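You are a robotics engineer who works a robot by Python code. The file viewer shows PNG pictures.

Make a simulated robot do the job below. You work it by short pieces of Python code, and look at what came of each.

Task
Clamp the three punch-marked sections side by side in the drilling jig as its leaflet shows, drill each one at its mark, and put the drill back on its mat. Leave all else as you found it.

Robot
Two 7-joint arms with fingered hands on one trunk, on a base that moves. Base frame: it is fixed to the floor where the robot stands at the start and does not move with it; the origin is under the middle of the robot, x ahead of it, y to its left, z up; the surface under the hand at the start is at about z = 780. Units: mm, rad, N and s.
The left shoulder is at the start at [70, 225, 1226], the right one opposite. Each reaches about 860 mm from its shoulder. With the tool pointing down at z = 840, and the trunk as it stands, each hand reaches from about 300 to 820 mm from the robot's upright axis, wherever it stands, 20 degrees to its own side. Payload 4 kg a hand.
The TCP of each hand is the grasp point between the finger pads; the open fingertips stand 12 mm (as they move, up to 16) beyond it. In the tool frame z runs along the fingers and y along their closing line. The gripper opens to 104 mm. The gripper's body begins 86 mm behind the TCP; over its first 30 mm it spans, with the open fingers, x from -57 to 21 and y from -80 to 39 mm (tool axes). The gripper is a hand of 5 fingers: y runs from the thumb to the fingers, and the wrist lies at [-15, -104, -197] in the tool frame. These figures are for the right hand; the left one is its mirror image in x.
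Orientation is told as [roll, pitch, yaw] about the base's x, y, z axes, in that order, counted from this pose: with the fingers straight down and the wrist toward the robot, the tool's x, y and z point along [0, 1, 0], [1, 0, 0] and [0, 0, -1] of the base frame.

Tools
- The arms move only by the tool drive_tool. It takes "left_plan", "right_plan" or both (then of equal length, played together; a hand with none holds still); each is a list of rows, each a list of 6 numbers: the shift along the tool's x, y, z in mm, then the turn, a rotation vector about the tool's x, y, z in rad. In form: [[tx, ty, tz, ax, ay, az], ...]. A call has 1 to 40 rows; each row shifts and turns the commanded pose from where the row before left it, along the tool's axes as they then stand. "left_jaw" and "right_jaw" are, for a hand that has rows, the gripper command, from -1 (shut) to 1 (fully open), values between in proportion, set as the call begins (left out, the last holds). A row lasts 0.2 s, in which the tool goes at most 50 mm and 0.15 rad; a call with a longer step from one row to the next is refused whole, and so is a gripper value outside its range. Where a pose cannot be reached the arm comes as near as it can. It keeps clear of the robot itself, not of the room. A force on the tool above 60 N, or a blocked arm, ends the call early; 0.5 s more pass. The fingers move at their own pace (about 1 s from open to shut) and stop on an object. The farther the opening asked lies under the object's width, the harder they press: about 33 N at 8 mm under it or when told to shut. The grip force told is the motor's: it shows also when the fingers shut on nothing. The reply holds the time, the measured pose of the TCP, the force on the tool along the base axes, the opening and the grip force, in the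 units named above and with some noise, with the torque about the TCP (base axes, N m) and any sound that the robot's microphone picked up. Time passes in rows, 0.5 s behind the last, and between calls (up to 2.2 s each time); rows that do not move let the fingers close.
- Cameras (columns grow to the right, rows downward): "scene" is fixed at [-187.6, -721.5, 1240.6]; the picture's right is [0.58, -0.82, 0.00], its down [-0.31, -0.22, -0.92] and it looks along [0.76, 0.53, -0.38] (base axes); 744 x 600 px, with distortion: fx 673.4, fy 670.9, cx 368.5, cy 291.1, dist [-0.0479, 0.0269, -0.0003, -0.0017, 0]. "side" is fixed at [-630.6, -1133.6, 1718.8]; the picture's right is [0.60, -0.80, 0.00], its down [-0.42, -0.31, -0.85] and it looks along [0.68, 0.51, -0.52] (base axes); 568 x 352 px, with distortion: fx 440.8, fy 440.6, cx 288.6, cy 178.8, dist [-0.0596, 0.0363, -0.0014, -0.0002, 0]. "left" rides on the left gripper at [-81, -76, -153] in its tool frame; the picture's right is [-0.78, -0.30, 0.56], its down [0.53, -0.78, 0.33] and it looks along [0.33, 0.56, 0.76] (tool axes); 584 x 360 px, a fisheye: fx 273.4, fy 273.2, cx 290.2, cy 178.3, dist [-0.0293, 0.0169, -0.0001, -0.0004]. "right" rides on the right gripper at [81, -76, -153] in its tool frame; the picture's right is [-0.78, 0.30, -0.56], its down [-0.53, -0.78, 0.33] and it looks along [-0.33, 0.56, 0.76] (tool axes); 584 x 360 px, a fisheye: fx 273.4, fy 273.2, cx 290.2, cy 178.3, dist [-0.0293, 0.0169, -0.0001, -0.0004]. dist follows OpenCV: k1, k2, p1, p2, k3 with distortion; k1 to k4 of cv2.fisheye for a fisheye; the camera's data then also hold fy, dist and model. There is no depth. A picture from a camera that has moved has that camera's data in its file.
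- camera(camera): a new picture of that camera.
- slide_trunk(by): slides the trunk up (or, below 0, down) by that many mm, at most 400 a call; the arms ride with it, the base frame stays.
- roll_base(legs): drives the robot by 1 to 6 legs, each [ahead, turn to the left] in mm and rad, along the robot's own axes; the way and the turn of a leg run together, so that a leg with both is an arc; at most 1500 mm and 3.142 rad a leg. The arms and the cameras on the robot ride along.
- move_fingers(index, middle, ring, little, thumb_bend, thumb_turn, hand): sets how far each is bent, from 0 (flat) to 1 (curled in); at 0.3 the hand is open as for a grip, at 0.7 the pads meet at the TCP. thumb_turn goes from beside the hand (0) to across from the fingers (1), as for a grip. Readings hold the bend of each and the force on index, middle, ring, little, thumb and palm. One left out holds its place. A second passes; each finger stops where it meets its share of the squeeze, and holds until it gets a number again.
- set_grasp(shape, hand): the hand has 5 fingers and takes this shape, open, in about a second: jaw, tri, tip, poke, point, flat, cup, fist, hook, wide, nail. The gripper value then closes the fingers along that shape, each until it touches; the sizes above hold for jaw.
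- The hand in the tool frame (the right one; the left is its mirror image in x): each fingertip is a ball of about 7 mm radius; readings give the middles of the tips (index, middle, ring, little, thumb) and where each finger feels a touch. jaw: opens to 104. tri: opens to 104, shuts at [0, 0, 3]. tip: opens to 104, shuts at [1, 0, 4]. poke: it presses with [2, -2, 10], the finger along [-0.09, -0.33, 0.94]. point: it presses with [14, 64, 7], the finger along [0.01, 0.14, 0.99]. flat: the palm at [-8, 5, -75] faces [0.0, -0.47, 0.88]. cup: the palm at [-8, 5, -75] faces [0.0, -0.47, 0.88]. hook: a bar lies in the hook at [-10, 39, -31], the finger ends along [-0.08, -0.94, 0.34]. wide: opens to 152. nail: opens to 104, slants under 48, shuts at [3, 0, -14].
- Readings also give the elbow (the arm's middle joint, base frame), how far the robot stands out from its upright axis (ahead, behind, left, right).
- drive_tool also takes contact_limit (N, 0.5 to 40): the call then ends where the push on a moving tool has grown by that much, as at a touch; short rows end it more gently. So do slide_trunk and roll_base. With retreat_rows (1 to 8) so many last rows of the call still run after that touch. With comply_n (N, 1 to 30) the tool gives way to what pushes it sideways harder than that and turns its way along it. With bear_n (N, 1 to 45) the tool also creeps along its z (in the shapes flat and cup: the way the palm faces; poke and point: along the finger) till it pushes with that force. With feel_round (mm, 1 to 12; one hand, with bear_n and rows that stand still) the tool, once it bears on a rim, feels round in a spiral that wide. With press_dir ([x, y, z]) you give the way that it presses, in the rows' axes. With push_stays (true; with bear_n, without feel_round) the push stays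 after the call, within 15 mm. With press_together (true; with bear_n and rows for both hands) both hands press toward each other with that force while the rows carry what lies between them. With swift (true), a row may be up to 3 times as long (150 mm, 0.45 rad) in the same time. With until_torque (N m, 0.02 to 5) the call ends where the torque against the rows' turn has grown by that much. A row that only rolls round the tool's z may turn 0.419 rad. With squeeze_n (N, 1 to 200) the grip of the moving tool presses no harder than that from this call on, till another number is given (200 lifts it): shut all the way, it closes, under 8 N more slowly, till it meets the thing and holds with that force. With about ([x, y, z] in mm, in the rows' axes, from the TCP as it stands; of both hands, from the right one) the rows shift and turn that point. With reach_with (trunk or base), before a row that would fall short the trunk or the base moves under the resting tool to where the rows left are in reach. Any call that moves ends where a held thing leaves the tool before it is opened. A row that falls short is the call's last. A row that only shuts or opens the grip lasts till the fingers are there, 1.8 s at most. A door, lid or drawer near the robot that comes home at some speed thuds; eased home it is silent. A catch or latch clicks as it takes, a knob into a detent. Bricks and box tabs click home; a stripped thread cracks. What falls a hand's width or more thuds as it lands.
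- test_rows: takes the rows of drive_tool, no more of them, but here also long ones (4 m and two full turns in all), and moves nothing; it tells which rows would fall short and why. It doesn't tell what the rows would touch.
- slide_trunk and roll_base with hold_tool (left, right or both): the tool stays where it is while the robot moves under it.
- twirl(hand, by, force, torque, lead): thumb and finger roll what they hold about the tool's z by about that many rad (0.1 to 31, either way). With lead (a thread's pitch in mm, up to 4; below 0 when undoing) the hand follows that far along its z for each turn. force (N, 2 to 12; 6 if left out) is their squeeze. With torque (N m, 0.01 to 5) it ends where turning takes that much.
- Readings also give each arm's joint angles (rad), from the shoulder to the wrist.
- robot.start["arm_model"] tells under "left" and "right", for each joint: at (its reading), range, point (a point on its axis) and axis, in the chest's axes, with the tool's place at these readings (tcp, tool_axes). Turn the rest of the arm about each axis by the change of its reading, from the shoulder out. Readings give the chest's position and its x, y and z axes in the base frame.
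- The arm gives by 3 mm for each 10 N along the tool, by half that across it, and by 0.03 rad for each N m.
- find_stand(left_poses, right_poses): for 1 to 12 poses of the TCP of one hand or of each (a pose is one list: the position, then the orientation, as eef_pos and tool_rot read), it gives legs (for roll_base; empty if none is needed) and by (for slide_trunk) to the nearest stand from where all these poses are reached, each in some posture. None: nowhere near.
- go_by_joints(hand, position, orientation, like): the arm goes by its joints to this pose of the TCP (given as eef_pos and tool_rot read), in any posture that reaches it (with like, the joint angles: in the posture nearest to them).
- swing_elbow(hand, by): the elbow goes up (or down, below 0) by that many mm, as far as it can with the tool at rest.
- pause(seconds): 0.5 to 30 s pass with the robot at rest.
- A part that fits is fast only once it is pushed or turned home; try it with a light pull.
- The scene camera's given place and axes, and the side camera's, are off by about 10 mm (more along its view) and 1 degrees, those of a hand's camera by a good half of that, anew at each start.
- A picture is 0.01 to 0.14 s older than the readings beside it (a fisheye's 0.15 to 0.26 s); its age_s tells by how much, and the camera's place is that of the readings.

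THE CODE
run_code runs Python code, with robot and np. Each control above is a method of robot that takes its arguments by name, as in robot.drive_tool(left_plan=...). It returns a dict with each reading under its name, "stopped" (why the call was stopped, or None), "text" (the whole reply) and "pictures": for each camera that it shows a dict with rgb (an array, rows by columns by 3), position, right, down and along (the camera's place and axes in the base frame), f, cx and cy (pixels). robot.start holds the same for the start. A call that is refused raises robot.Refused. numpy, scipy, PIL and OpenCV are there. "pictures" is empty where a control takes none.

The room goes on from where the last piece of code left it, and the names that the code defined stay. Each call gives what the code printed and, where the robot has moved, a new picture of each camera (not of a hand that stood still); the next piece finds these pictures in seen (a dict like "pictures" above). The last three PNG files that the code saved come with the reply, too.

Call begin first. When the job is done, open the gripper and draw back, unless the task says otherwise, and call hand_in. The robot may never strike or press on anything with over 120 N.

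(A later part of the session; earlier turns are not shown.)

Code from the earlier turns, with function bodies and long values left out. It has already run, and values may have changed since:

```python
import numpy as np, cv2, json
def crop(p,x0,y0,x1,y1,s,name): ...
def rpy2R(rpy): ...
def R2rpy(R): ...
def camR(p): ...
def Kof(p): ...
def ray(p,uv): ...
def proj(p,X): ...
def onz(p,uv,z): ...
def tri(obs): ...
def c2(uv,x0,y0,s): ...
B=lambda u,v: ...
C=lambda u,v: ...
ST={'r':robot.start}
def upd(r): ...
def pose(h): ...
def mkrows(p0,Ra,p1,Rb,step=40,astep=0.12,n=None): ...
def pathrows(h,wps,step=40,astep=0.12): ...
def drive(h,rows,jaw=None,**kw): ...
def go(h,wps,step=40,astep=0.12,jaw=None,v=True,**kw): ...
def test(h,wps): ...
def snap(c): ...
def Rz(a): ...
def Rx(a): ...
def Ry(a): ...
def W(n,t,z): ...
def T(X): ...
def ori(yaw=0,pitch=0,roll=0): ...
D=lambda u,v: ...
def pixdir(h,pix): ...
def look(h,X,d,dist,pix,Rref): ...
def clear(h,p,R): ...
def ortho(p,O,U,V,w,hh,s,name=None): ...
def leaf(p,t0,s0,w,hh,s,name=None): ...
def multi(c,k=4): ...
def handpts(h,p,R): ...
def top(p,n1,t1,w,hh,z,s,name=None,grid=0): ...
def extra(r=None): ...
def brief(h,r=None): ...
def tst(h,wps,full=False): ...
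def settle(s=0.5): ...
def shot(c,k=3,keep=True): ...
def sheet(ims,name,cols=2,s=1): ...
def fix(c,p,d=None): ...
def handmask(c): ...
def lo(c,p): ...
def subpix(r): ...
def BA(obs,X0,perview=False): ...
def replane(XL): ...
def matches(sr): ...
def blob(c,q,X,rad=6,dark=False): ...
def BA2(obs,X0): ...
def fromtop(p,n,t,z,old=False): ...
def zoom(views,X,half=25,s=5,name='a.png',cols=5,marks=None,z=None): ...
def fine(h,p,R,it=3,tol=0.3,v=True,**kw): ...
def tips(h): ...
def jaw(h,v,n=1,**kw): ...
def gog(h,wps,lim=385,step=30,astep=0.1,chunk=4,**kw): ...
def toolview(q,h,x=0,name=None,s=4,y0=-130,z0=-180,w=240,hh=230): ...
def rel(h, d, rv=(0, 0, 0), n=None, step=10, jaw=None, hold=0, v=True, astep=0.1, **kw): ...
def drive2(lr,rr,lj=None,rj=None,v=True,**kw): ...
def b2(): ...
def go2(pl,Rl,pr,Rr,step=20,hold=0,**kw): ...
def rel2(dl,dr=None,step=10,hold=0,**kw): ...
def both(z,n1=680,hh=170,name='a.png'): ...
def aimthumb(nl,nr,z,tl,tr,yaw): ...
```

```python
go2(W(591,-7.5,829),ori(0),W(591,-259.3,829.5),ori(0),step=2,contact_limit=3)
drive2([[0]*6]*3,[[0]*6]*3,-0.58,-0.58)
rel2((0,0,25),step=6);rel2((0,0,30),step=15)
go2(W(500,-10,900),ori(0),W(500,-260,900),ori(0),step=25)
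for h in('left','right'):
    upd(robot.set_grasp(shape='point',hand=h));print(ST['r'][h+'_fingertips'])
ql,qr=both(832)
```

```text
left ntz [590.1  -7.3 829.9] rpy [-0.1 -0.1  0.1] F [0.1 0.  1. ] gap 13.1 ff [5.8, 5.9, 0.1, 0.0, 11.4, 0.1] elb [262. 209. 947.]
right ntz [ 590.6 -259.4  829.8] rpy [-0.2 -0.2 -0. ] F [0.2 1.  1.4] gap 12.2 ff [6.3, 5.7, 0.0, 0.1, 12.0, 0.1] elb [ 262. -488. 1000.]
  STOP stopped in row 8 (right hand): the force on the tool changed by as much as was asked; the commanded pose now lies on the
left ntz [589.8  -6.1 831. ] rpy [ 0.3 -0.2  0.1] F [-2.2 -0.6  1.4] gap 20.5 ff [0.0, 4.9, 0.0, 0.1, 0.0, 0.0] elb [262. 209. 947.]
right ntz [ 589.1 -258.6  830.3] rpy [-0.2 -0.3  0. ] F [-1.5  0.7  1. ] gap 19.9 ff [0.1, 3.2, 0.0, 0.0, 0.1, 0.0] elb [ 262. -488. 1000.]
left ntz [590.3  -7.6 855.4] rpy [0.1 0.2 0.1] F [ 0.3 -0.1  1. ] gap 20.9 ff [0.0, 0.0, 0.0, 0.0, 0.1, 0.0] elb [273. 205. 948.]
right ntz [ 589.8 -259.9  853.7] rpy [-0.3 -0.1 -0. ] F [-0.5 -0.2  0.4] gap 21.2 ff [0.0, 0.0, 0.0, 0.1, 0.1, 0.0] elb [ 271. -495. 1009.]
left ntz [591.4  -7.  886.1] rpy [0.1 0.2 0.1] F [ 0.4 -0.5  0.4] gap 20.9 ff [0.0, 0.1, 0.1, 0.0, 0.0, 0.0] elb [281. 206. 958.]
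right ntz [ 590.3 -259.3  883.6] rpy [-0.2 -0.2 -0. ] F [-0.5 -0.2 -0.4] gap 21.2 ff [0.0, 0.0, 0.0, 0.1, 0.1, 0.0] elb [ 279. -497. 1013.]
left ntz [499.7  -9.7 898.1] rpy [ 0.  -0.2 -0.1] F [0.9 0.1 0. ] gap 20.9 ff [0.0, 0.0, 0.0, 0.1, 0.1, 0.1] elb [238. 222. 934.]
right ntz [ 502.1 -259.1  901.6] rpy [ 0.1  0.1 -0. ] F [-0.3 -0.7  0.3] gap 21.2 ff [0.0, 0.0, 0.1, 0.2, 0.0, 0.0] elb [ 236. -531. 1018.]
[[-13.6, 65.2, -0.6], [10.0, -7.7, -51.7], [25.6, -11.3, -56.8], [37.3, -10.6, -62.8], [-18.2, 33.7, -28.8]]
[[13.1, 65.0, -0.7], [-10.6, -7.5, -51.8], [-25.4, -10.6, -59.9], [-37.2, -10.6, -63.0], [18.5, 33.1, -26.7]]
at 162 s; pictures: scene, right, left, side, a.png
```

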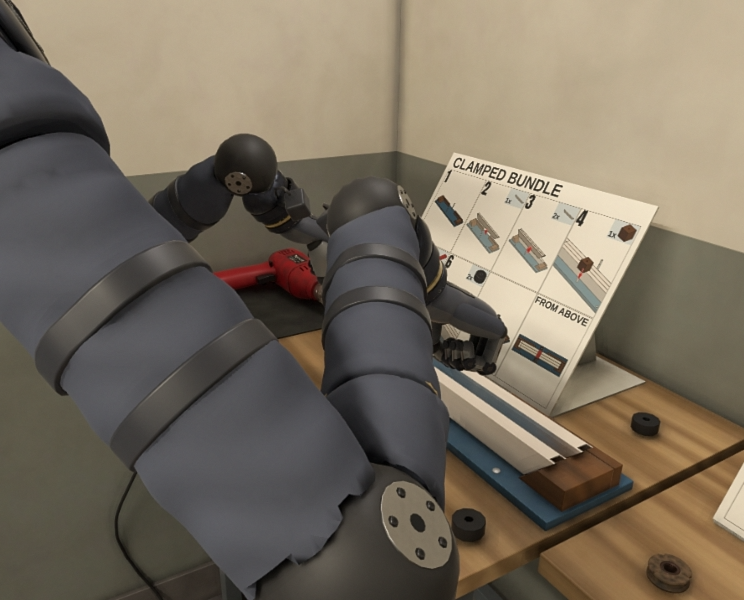

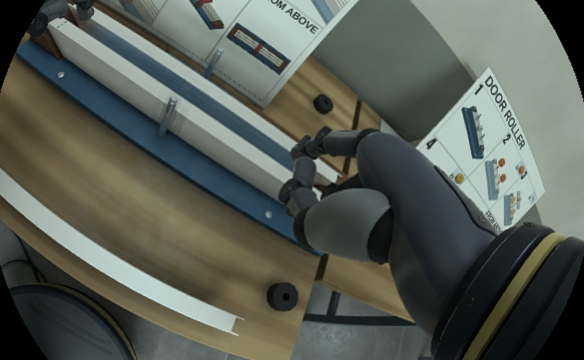

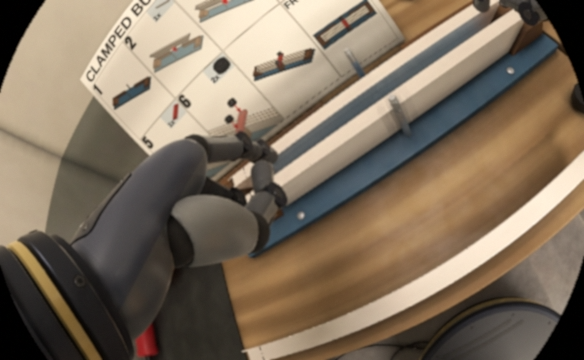

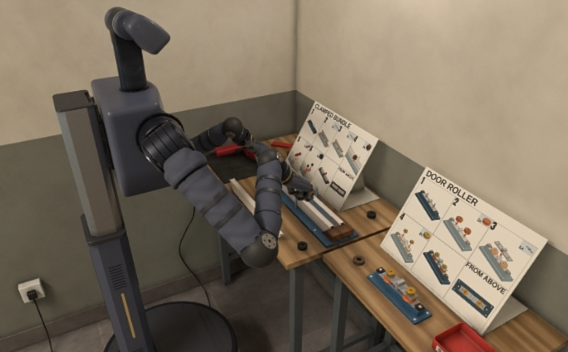

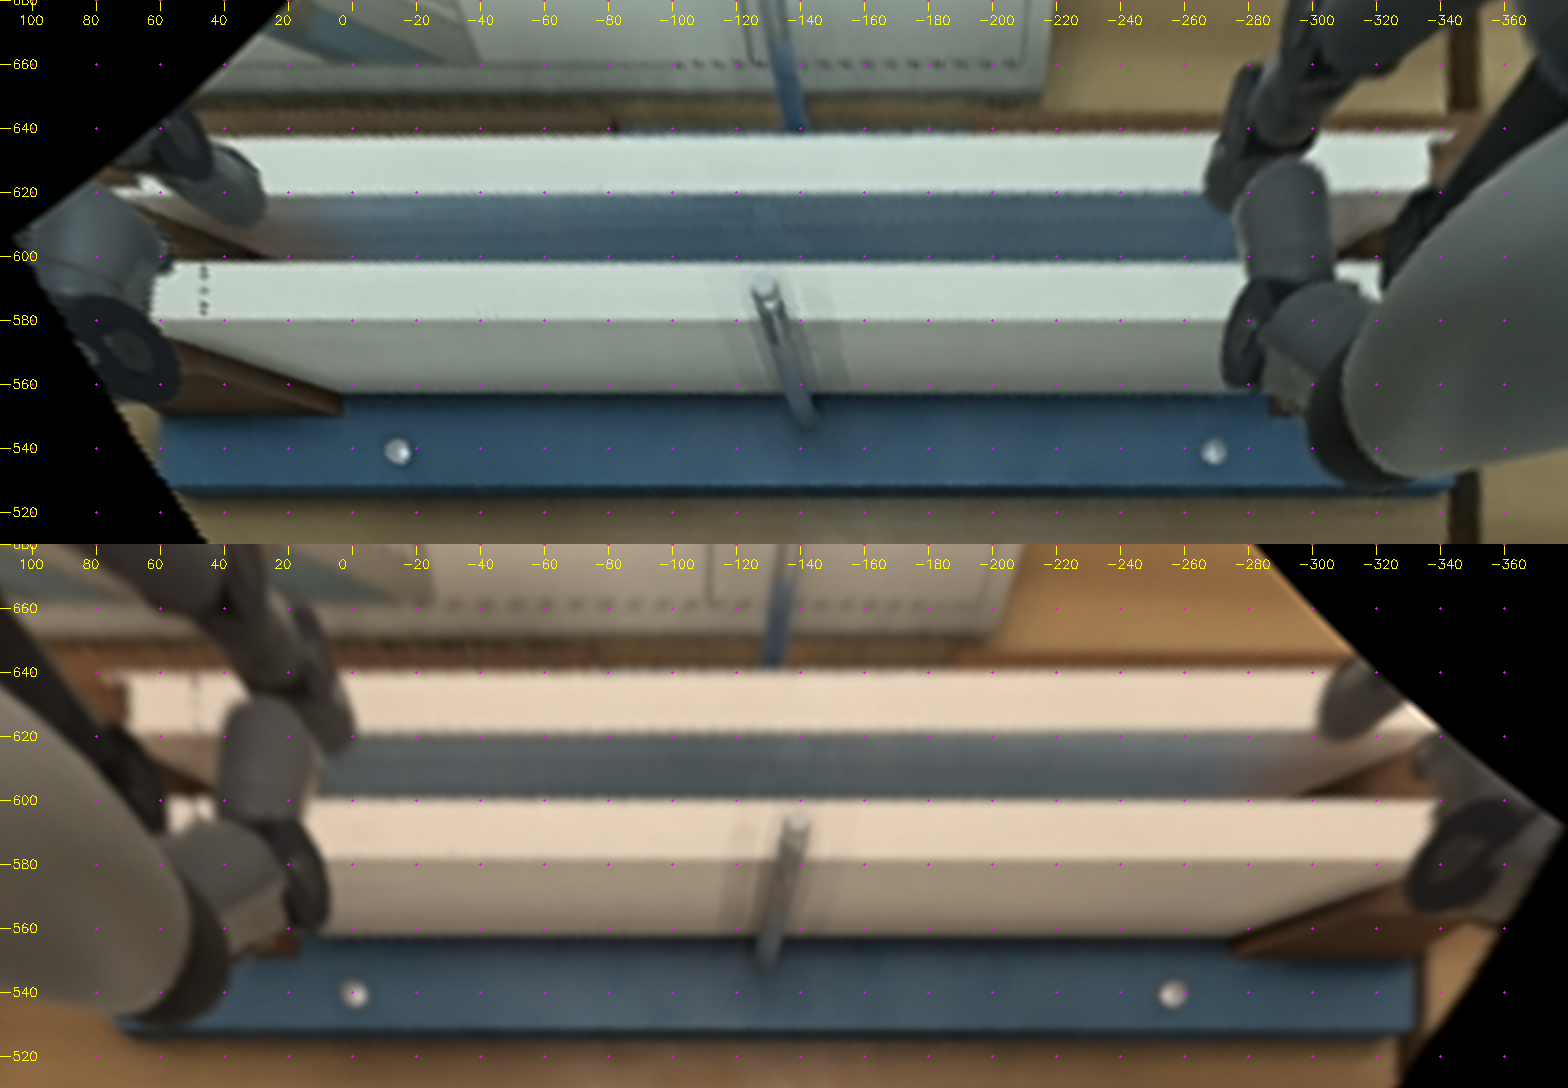

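```python
def tipat(h,X,R,k=0): return W(*X)-R@np.array(ST['r'][h+'_fingertips'][k])
Rp=ori(0,-8)
def push_pose(n,z): return tipat('left',(n,-25,z),Rp),Rp,tipat('right',(n,-243,z),Rp),Rp
go2(*push_pose(562,850),step=20)
go2(*push_pose(562,804),step=6,contact_limit=3);print(tips('left')[0],tips('right')[0])
go2(*push_pose(606,804),step=3,contact_limit=4);print(tips('left')[0],tips('right')[0])
ql,qr=both(832)
```

```text
left ntz [497.  -11.8 839.5] rpy [ 0.1 -7.9 -0.3] F [-0.1 -0.8 -0.2] gap 0.3 ff [0.1, 0.0, 0.0, 0.0, 0.0, 0.1] elb [189. 239. 928.]
right ntz [ 500.5 -255.8  839.3] rpy [ 0.2 -8.1  0.1] F [-0.1 -0.6  0.1] gap 0.0 ff [0.1, 0.1, 0.0, 0.0, 0.0, 0.1] elb [ 195. -529.  998.]
left ntz [500.2  -7.6 793.8] rpy [ 0.1 -7.9  0. ] F [ 0.  -0.8 -0.8] gap 0.3 ff [0.1, 0.0, 0.1, 0.0, 0.0, 0.0] elb [180. 243. 924.]
right ntz [ 498.7 -257.4  795.8] rpy [-0.2 -7.7  0.1] F [ 0.2 -0.5  0.2] gap 0.0 ff [0.0, 0.0, 0.0, 0.1, 0.0, 0.0] elb [ 189. -520.  985.]
[562.769 -22.344 802.96 ] [ 560.891 -243.076  804.493]
left ntz [541.8 -10.8 796.1] rpy [-0.2 -8.4  0.2] F [-4.5  0.5  0. ] gap 96.2 ff [3.9, 0.1, 0.0, 0.0, 0.1, 0.0] elb [203. 231. 929.]
right ntz [ 539.4 -257.1  796.6] rpy [ 0.1 -7.9 -0.4] F [-1.9 -0.2 -0.9] gap 95.9 ff [1.6, 0.0, 0.1, 0.1, 0.0, 0.0] elb [ 208. -512.  983.]
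  STOP stopped in row 16 (left hand): the force on the tool changed by as much as was asked; the commanded pose now lies on the
[600.774 -23.376 803.466] [ 599.798 -243.749  804.793]
at 170 s; pictures: scene, right, left, side, a.png
```

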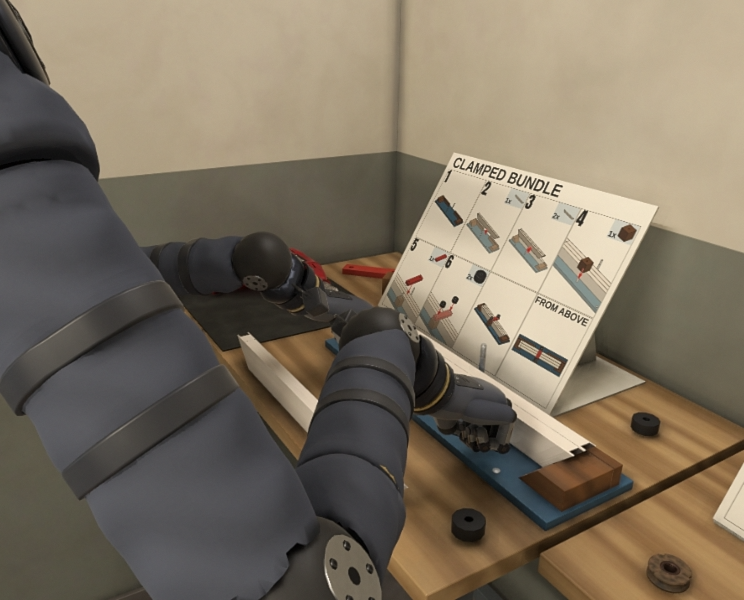

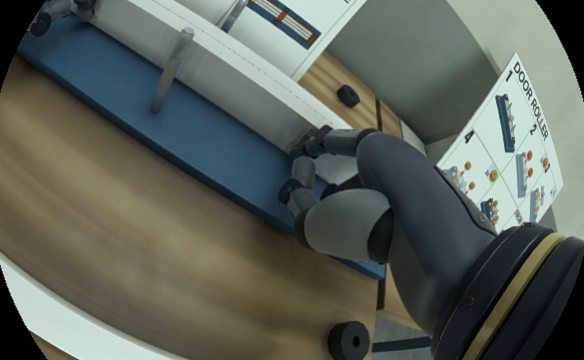

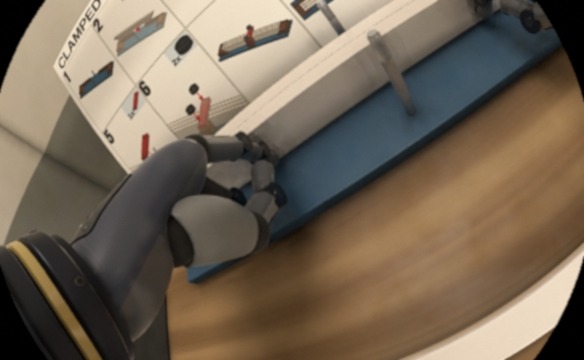

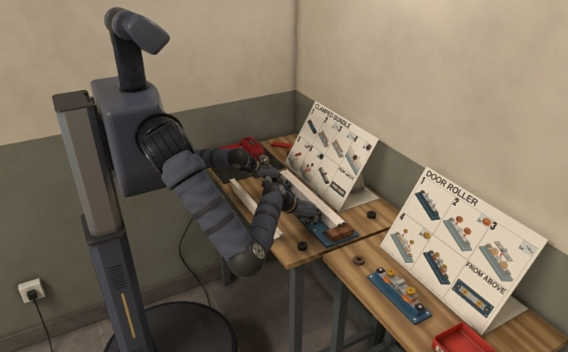

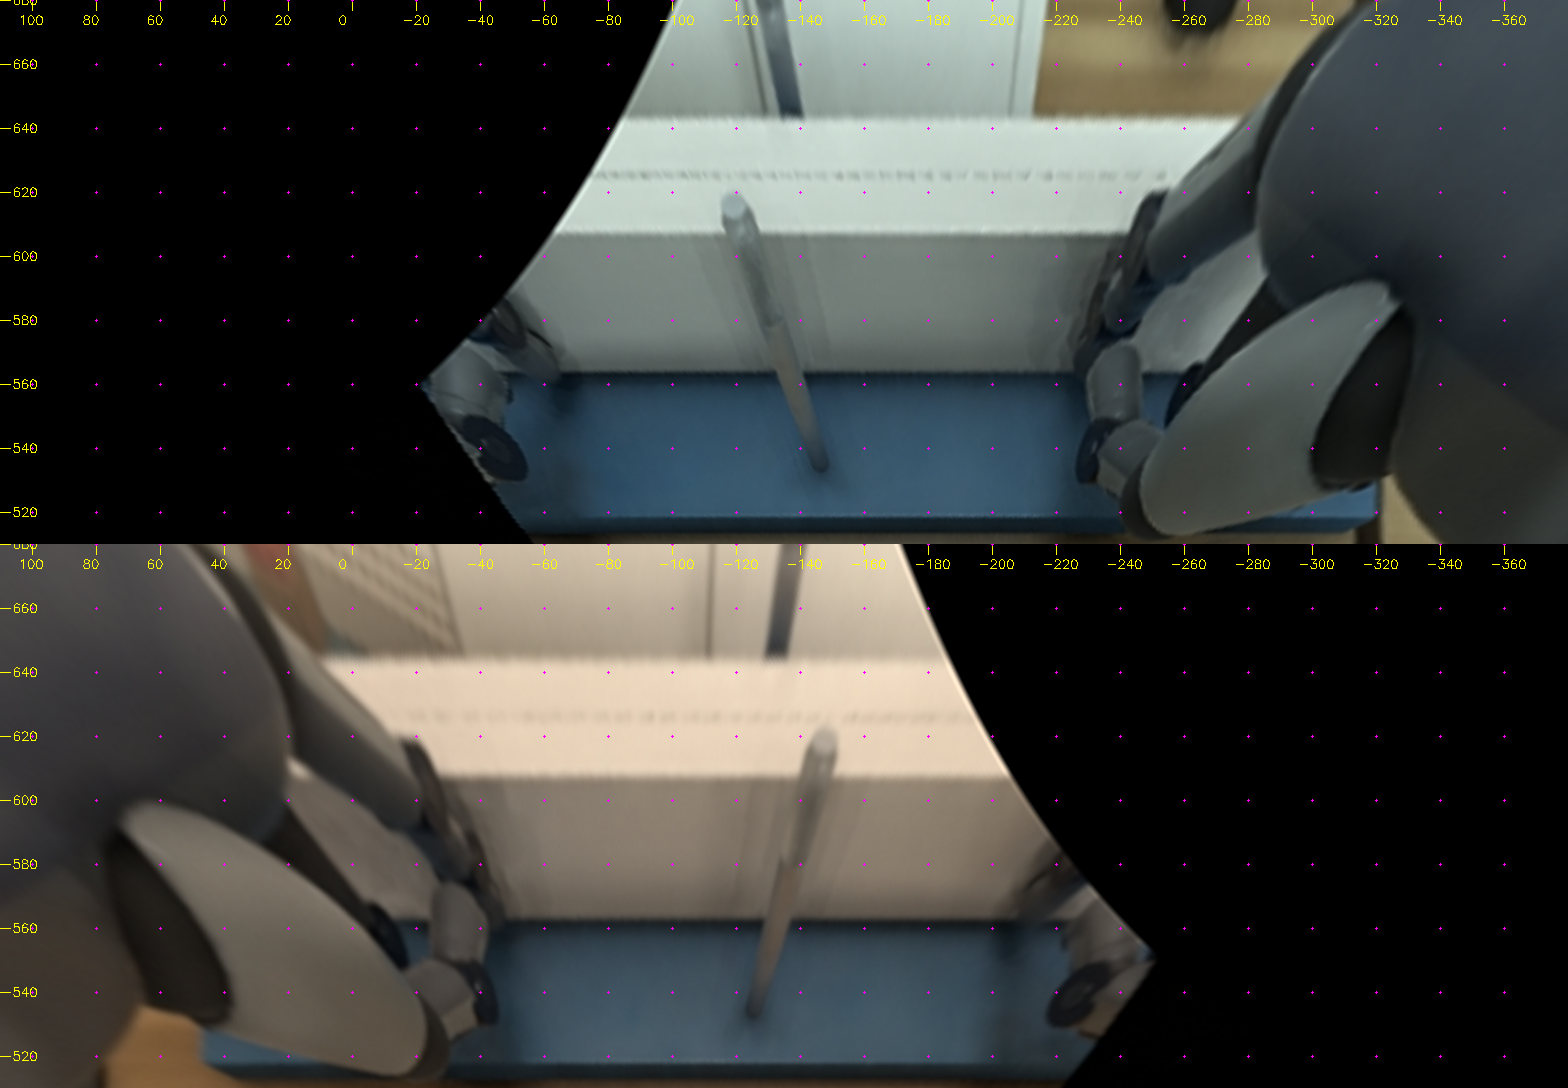

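```python
rel2((-20,0,5),step=8);rel2((-10,0,80),step=20)
go2(W(450,47,885),ori(0.5),W(450,-203,885),ori(0.5),step=25)
for h in('left','right'): upd(robot.set_grasp(shape='tri',hand=h))
drive2([[0]*6]*2,[[0]*6]*2,-0.45,-0.45)
go2(W(426,47,850),ori(0.5),W(428,-203,850),ori(0.5),step=15)
ql=fix('left',shot('left',keep=False));qr=fix('right',multi('right'))
sheet([top(qr,470,150,490,80,820,3.2,None,20),top(ql,470,150,490,80,820,3.2,None,20),top(qr,680,140,490,100,832,3.2,None,20),top(ql,680,140,490,100,832,3.2,None,20)],'a.png',1)
```

```text
left ntz [521.2 -11.6 800. ] rpy [-0.2 -8.4  0.2] F [-0.6 -0.4  0.9] gap 0.1 ff [0.0, 0.0, 0.0, 0.0, 0.0, 0.1] elb [190. 237. 924.]
right ntz [ 520.1 -259.8  800.9] rpy [ 0.2 -8.  -0.5] F [0.8 0.2 1.1] gap 0.0 ff [0.0, 0.0, 0.0, 0.0, 0.0, 0.1] elb [ 197. -516.  985.]
left ntz [512.  -11.5 879. ] rpy [-0.2 -8.4  0.2] F [ 0.1 -0.2 -1. ] gap 0.1 ff [0.0, 0.0, 0.0, 0.0, 0.1, 0.0] elb [217. 236. 931.]
right ntz [ 509.5 -260.5  878.8] rpy [ 0.2 -8.  -0.5] F [ 0.2 -0.7  0.1] gap 0.0 ff [0.0, 0.1, 0.1, 0.0, 0.0, 0.0] elb [ 215. -531. 1004.]
left ntz [450.7  47.5 887.2] rpy [ 0.  -0.1  0.5] F [-0.5 -0.   0.2] gap 0.1 ff [0.0, 0.1, 0.1, 0.0, 0.1, 0.1] elb [179. 280. 938.]
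right ntz [ 450.4 -199.9  886.3] rpy [-0.2 -0.2  0.9] F [-0.3 -0.3 -0.7] gap 0.0 ff [0.0, 0.0, 0.1, 0.0, 0.0, 0.1] elb [ 234. -484.  976.]
left ntz [451.1  47.3 887.2] rpy [0.1 0.2 0.5] F [-0.   0.1 -0.2] gap 29.6 ff [0.0, 0.0, 0.0, 0.0, 0.1, 0.0] elb [180. 279. 937.]
right ntz [ 451.7 -201.   886.9] rpy [-0.2 -0.1  0.9] F [ 0.1 -0.1 -0.1] gap 29.7 ff [0.0, 0.1, 0.1, 0.0, 0.0, 0.0] elb [ 234. -484.  976.]
left ntz [423.9  47.1 849.4] rpy [0.1 0.2 0.5] F [ 0.2 -0.   0.3] gap 30.0 ff [0.0, 0.1, 0.0, 0.1, 0.0, 0.1] elb [144. 291. 938.]
right ntz [ 427.  -204.4  851.4] rpy [-0.2 -0.2  0.4] F [-0.  -0.1 -0.3] gap 29.7 ff [0.0, 0.0, 0.0, 0.1, 0.0, 0.1] elb [ 203. -497.  973.]
at 179 s; pictures: scene, right, left, side, a.png
```

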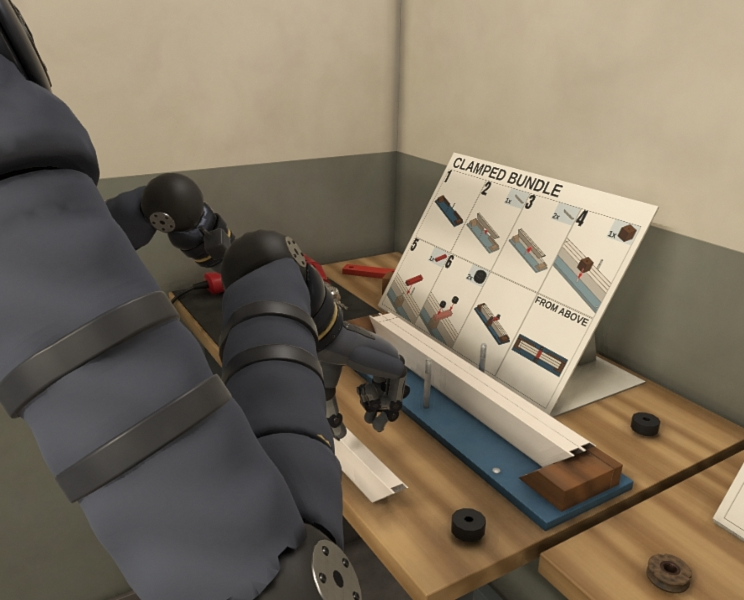

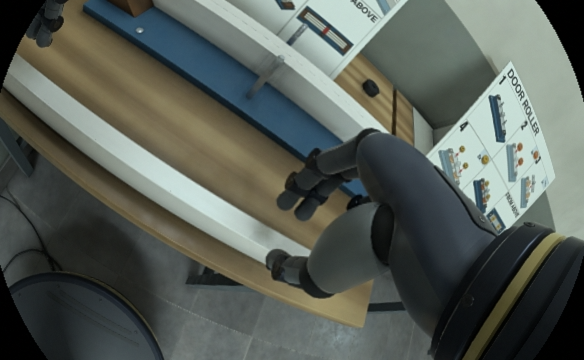

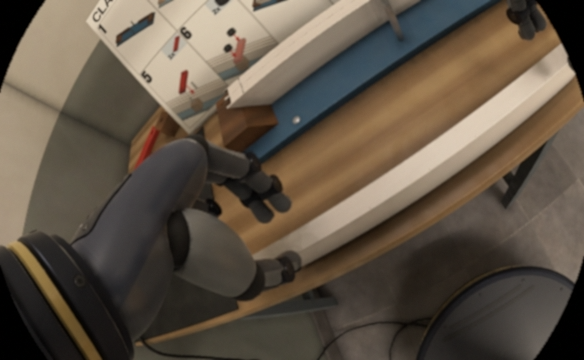

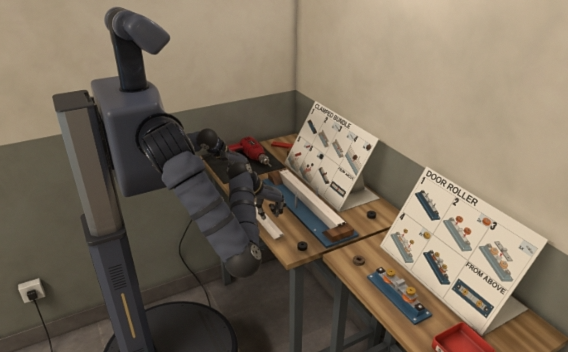

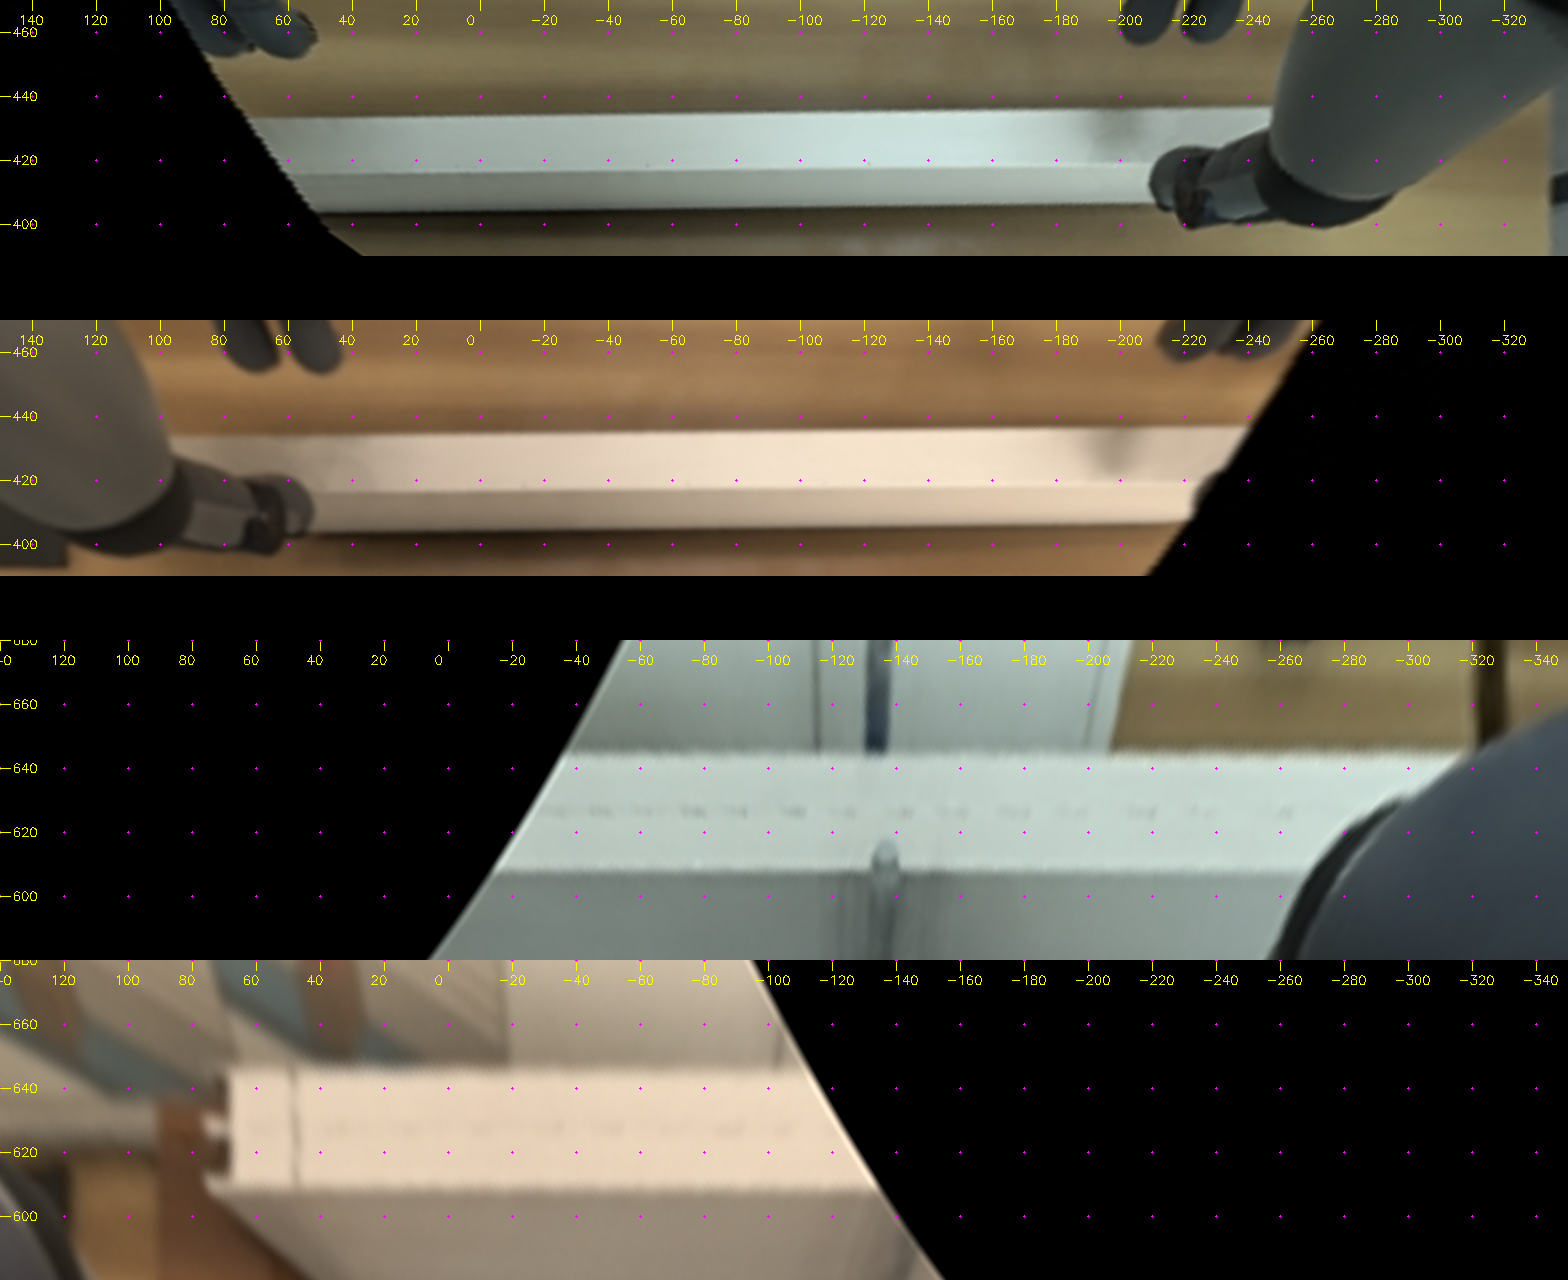

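```python
go2(W(425.3,47,826),ori(0.5),W(427.8,-203,826),ori(0.5),step=6,contact_limit=3)
go2(W(425.3,47,819),ori(0.5),W(427.8,-203,819),ori(0.5),step=3,contact_limit=3)
for h in('left','right'):
    z=pose(h)[0][2]
    if z>819.9: rel(h,(0,0,819-z),hold=1)
drive2([[0]*6]*3,[[0]*6]*3,-1,-1,squeeze_n=12)
G3=(T(pose('left')[0]),T(pose('right')[0]))
rel2((5,0,20),step=5,hold=2)
```

```text
left ntz [425.9  47.  825.8] rpy [-0.2 -0.2  0.6] F [ 1.4 -0.4  0.2] gap 30.0 ff [0.0, 0.0, 0.0, 0.1, 0.1, 0.0] elb [136. 295. 938.]
right ntz [ 428.4 -201.9  824.7] rpy [0.1 0.2 0.4] F [ 0.1 -0.5 -0.4] gap 29.7 ff [0.0, 0.0, 0.0, 0.0, 0.0, 0.0] elb [ 196. -496.  968.]
left ntz [425.5  45.2 819.5] rpy [-0.2 -0.2  0.7] F [0.3 0.3 0.1] gap 30.0 ff [0.0, 0.0, 0.1, 0.1, 0.0, 0.1] elb [133. 297. 939.]
right ntz [ 426.7 -204.3  818.7] rpy [ 0.2 -0.2  0.4] F [ 0.8 -0.1 -0.5] gap 29.7 ff [0.1, 0.1, 0.0, 0.1, 0.0, 0.1] elb [ 191. -498.  964.]
left ntz [425.7  45.1 819.7] rpy [-0.2 -0.2  0.6] F [-0.1 -0.1  0.2] gap 15.4 ff [4.3, 5.8, 0.0, 0.1, 10.3, 0.1] elb [133. 297. 939.]
right ntz [ 426.9 -204.1  818.5] rpy [ 0.2 -0.2  0.4] F [ 0.3  0.6 -0.1] gap 14.8 ff [5.8, 5.0, 0.0, 0.0, 10.5, 0.0] elb [ 191. -498.  964.]
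left ntz [432.   47.  839.4] rpy [0.1 0.1 0.5] F [-0.1 -1.6 -0.5] gap 15.7 ff [4.3, 6.0, 0.0, 0.1, 10.3, 0.0] elb [142. 290. 937.]
right ntz [ 432.8 -203.   837.4] rpy [ 0.2 -0.2  0.4] F [-0.2  1.8 -0.7] gap 14.8 ff [5.5, 5.0, 0.0, 0.1, 10.5, 0.0] elb [ 202. -496.  970.]
at 185 s; pictures: scene, right, left, side
```

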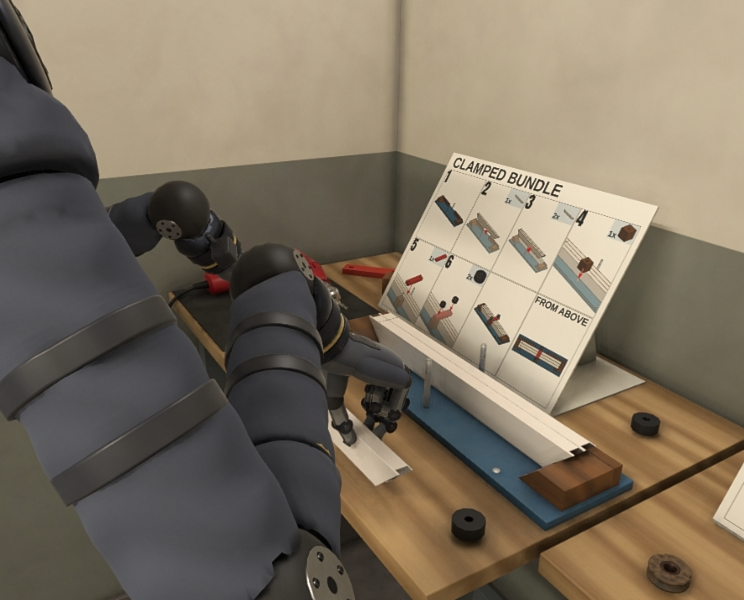

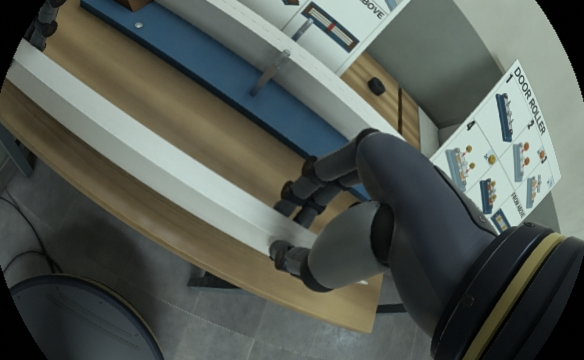

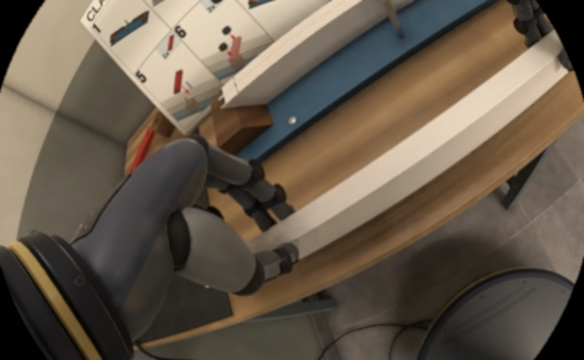

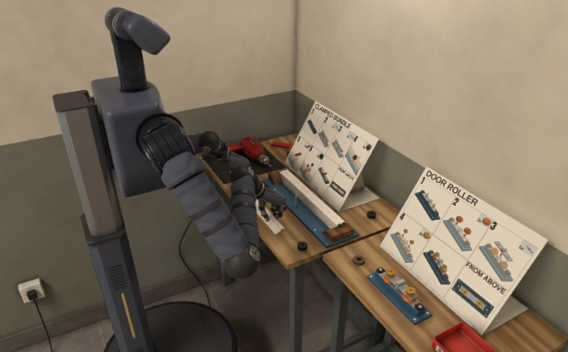

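```python
rel2((45,-10,76),step=15)
go2(W(591,-10.8,914),ori(0),W(591,-260,913),ori(0),step=15)
go2(W(591,-10.8,852),ori(0),W(591,-260,851),ori(0),step=8,contact_limit=4)
go2(W(585,-10.8,846),ori(0),W(585,-260,845),ori(0),step=2,contact_limit=3)
ql,qr=both(846)
```

```text
left ntz [477.8  34.8 916. ] rpy [0.2 0.4 0.5] F [-0.4 -2.4 -1.7] gap 15.7 ff [4.2, 6.3, 0.0, 0.0, 10.4, 0.0] elb [221. 259. 943.]
right ntz [ 476.6 -213.   914.4] rpy [ 0.2 -0.1  0.4] F [ 0.1  0.6 -0.9] gap 14.8 ff [5.7, 4.8, 0.1, 0.0, 10.5, 0.0] elb [ 250. -490.  990.]
left ntz [589.6 -10.7 913.4] rpy [-0.4 -0.2 -0.3] F [ 0.4 -2.6 -0.6] gap 13.6 ff [4.1, 6.2, 0.1, 0.1, 10.3, 0.0] elb [292. 202. 964.]
right ntz [ 590.6 -259.6  912.8] rpy [0.2 0.1 0.2] F [-0.2  2.1 -0.9] gap 14.8 ff [5.6, 5.1, 0.1, 0.1, 10.7, 0.1] elb [ 284. -490. 1016.]
left ntz [590.1 -11.7 852.9] rpy [ 0.2 -0.1  0. ] F [ 0.3 -3.9 -1.9] gap 13.7 ff [3.7, 7.1, 0.0, 0.1, 10.7, 0.0] elb [271. 205. 950.]
right ntz [ 591.9 -260.1  851.2] rpy [-0.4 -0.2  0.1] F [-0.2  3.3 -0.4] gap 14.9 ff [5.4, 5.6, 0.1, 0.0, 11.0, 0.1] elb [ 266. -484.  999.]
left ntz [584.2 -12.1 845.3] rpy [ 0.1 -0.2  0. ] F [ 0.1 -3.4 -1.5] gap 13.7 ff [3.6, 7.2, 0.0, 0.1, 10.7, 0.0] elb [263. 207. 945.]
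right ntz [ 585.6 -260.   844.9] rpy [ 0.1  0.3 -0.4] F [ 0.5  4.4 -0.1] gap 14.9 ff [5.3, 5.6, 0.0, 0.0, 11.0, 0.1] elb [ 260. -490.  995.]
at 194 s; pictures: scene, right, left, side, a.png
```

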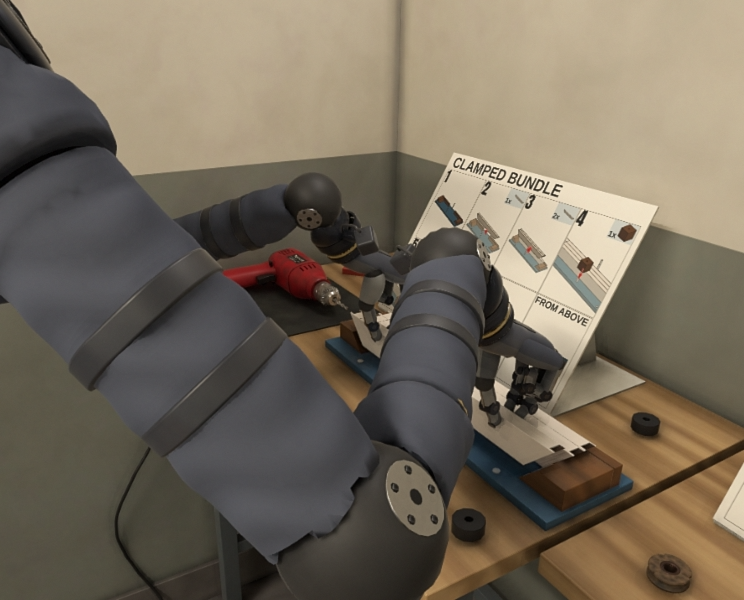

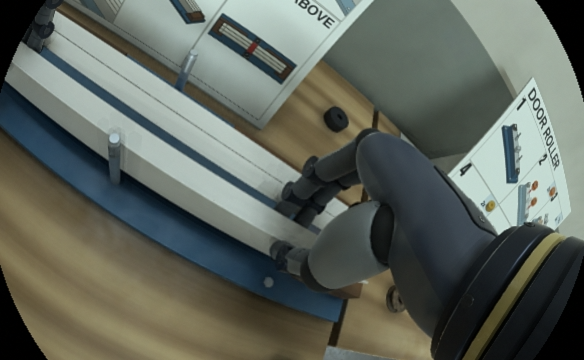

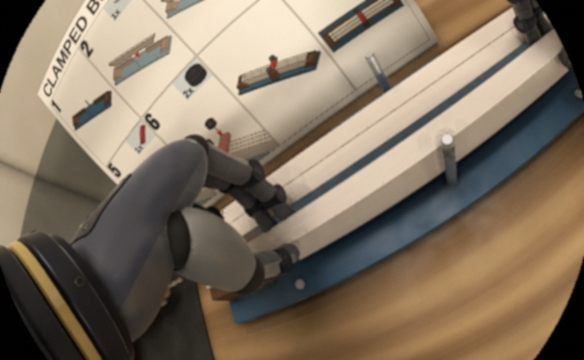

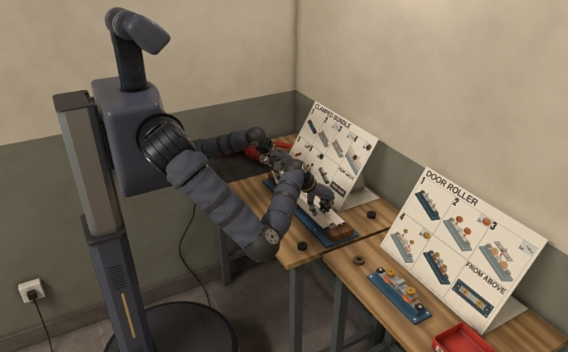

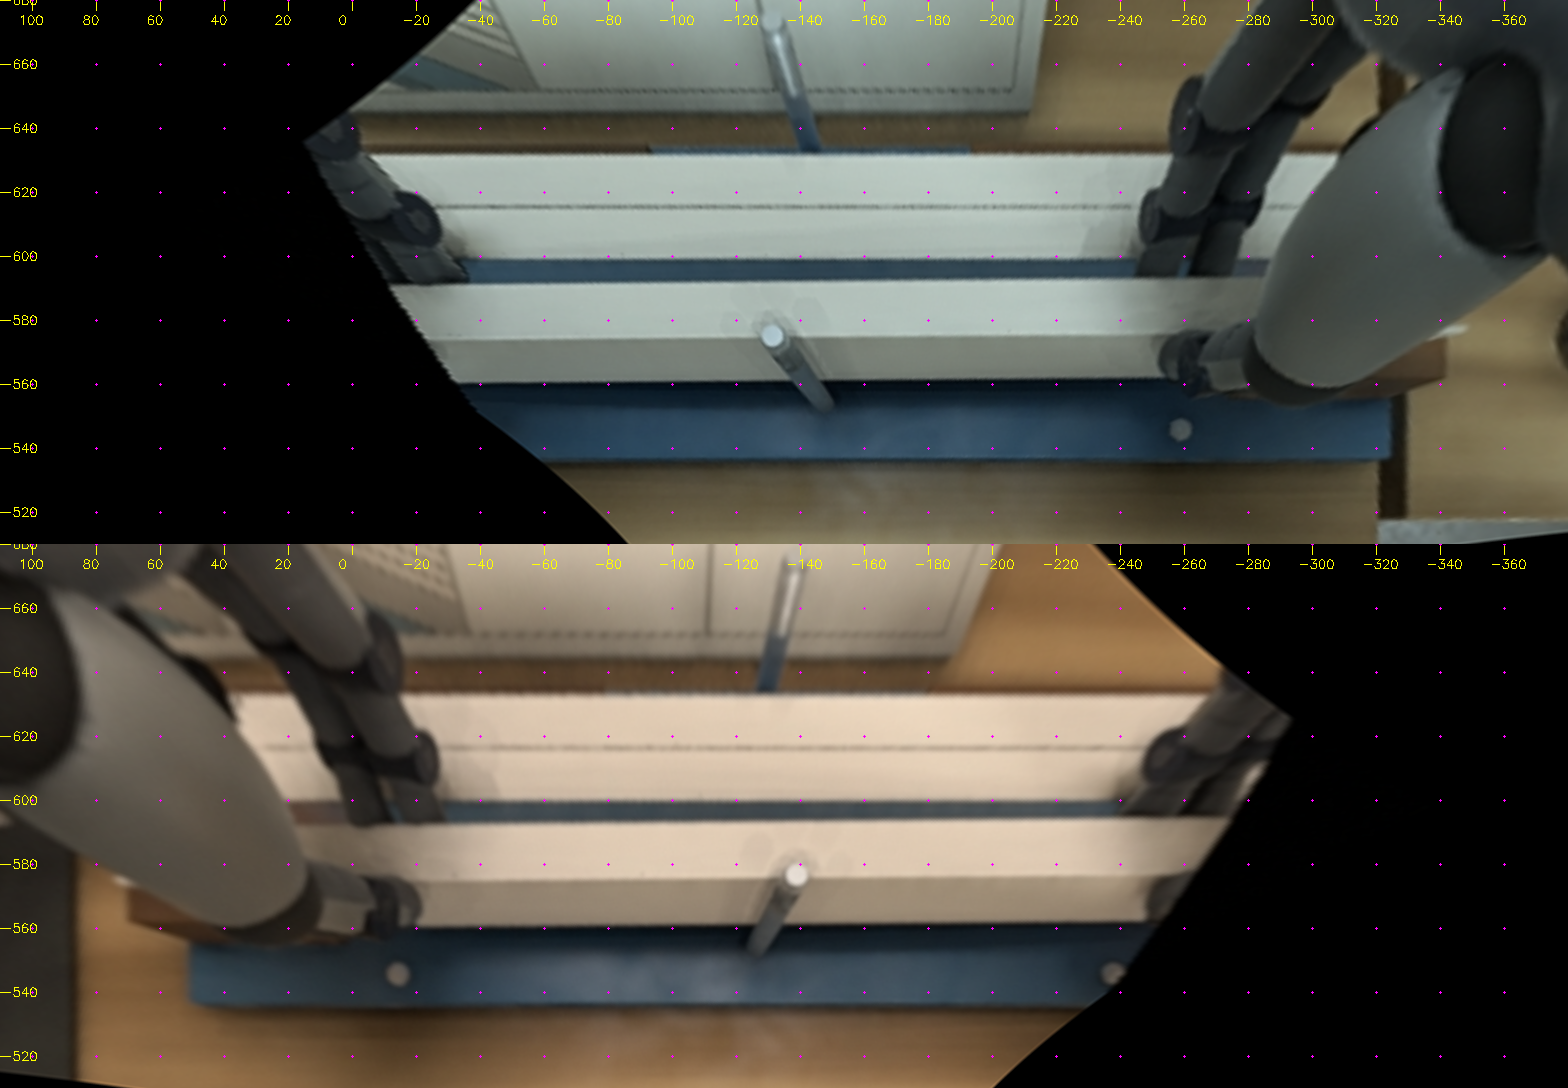

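```python
rel2((0.5,1.8,-2),(0,0,-2),step=2,hold=1)
rel2((0,0,-14),step=1.5,contact_limit=3)
print(ST['r']['left_bend'],ST['r']['right_bend'],ST['r'].get('left_touch'),ST['r'].get('right_touch'))
```

```text
left ntz [585.   -9.7 844.4] rpy [-0.  -0.1 -0.1] F [-0.2 -5.9 -0.6] gap 13.9 ff [3.4, 7.6, 0.1, 0.0, 11.2, 0.1] elb [262. 208. 947.]
right ntz [ 585.5 -259.   842.6] rpy [ 0.3  0.2 -0.3] F [ 0.1  5.1 -0.7] gap 14.9 ff [5.5, 5.5, 0.0, 0.0, 10.9, 0.1] elb [ 260. -489.  998.]
left ntz [585.7  -9.  836.8] rpy [ 0.1 -0.2  0. ] F [-1.  -4.5  0.3] gap 14.3 ff [2.7, 9.2, 0.0, 0.0, 11.0, 0.1] elb [262. 206. 944.]
right ntz [ 585.5 -259.4  837.9] rpy [ 0.6 -0.2 -0.1] F [-0.9  4.4 -0.4] gap 15.0 ff [5.4, 5.3, 0.0, 0.0, 10.5, 0.0] elb [ 257. -492.  998.]
  STOP stopped in row 7 (right hand): the force on the tool changed by as much as was asked; the commanded pose now lies on the
[0.67, 0.68, 1.0, 1.0, 0.63, 1.0] [0.66, 0.66, 1.0, 1.0, 0.63, 1.0] [[-8.8, 7.2, 4.3], [8.0, 8.2, 2.7], None, None, [-0.4, -11.3, 4.1]] [[7.2, 6.4, 3.9], [-7.7, 8.2, 2.5], None, None, [0.3, -10.5, 2.5]]
at 197 s; pictures: scene, right, left, side
```

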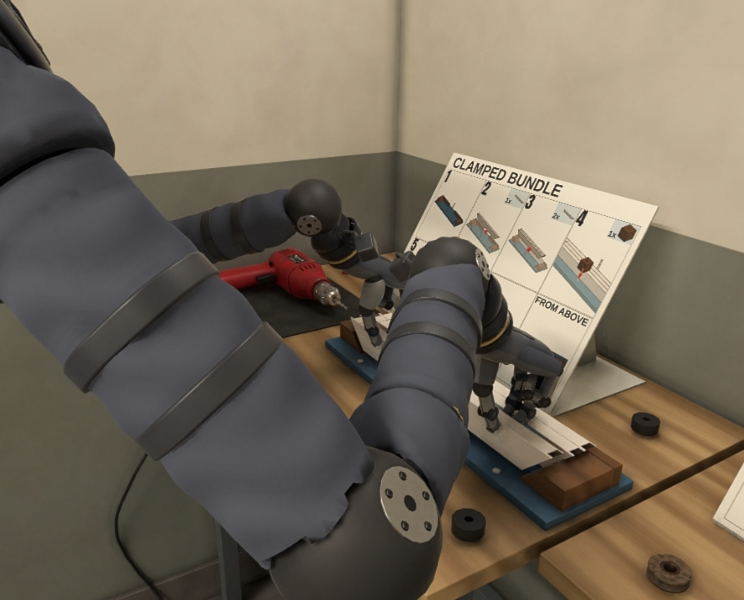

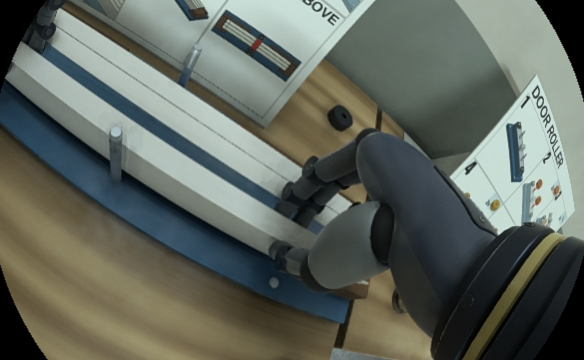

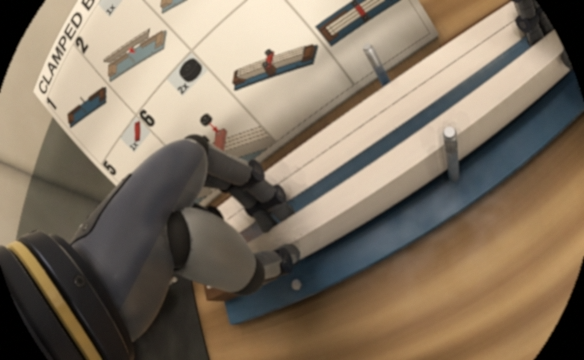

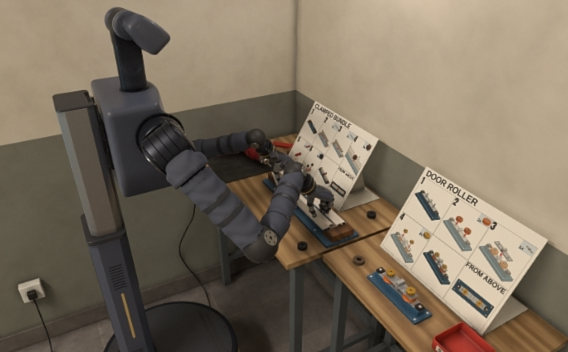

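```python
rel2((-1,-2,-1.5),(-1,0.5,-1.5),step=1,hold=1)
for h in('left','right'):
    upd(robot.move_fingers(thumb_bend=0.55,hand=h));b2()
rel2((0,0,14),step=3.5);rel2((0,0,40),step=15)
go2(W(500,-10,900),ori(0),W(500,-260,900),ori(0),step=25)
for h in('left','right'): upd(robot.set_grasp(shape='point',hand=h))
ql,qr=both(832)
```

```text
left ntz [585.5  -9.7 836.5] rpy [ 0.1 -0.3  0.1] F [-0.5 -1.9  1.3] gap 14.3 ff [2.6, 10.3, 0.0, 0.0, 11.1, 0.0] elb [261. 211. 948.]
right ntz [ 584.6 -259.3  837. ] rpy [ 0.1  0.  -0.1] F [0.6 2.3 0.2] gap 15.0 ff [5.5, 5.5, 0.0, 0.1, 10.5, 0.0] elb [ 258. -487.  995.]
left ntz [584.9  -7.3 835.8] rpy [ 0.2 -0.3  0.1] F [-0.3 -1.2  1.3] gap 26.3 ff [0.1, 3.0, 0.1, 0.0, 0.1, 0.1] elb [263. 211. 948.]
right ntz [ 584.2 -260.8  838.3] rpy [ 0.1 -0.1 -0.1] F [ 0.6  2.  -0. ] gap 15.0 ff [5.6, 6.4, 0.0, 0.1, 10.2, 0.1] elb [ 260. -491.  996.]
left ntz [584.8  -7.4 835.8] rpy [ 0.2 -0.3  0.1] F [ 0.2 -0.2  2.5] gap 24.9 ff [0.0, 4.5, 0.0, 0.0, 0.0, 0.1] elb [263. 211. 948.]
right ntz [ 584.4 -261.3  838.6] rpy [ 0.1 -0.1 -0.1] F [1.1 0.3 0.2] gap 25.6 ff [0.6, 3.3, 0.1, 0.0, 0.0, 0.1] elb [ 260. -491.  996.]
left ntz [583.1  -9.4 848.7] rpy [ 0.2 -0.2  0.1] F [-0.3 -0.5 -0.1] gap 25.3 ff [0.1, 0.1, 0.1, 0.1, 0.0, 0.0] elb [267. 209. 948.]
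right ntz [ 585.1 -260.5  851.5] rpy [ 0.1  0.1 -0. ] F [ 0.3  0.1 -0.6] gap 25.7 ff [0.0, 0.0, 0.0, 0.0, 0.0, 0.0] elb [ 264. -496.  999.]
left ntz [585.   -8.6 889.3] rpy [ 0.1 -0.2  0.1] F [-0.   0.3  0.4] gap 26.0 ff [0.0, 0.0, 0.0, 0.0, 0.0, 0.1] elb [281. 204. 960.]
right ntz [ 584.3 -260.5  891.3] rpy [ 0.1  0.1 -0.1] F [-0.9  0.1  0. ] gap 25.7 ff [0.1, 0.0, 0.0, 0.0, 0.0, 0.0] elb [ 274. -495. 1012.]
left ntz [501.   -9.7 899.7] rpy [-0.3  0.1  0.1] F [-0.9 -0.1 -0.4] gap 26.0 ff [0.1, 0.0, 0.0, 0.0, 0.0, 0.0] elb [240. 224. 943.]
right ntz [ 500.9 -260.7  898. ] rpy [ 0.1  0.1 -0.1] F [0.5 0.  0. ] gap 25.7 ff [0.0, 0.0, 0.0, 0.1, 0.1, 0.0] elb [ 231. -525. 1005.]
at 207 s; pictures: scene, right, left, side, a.png
```

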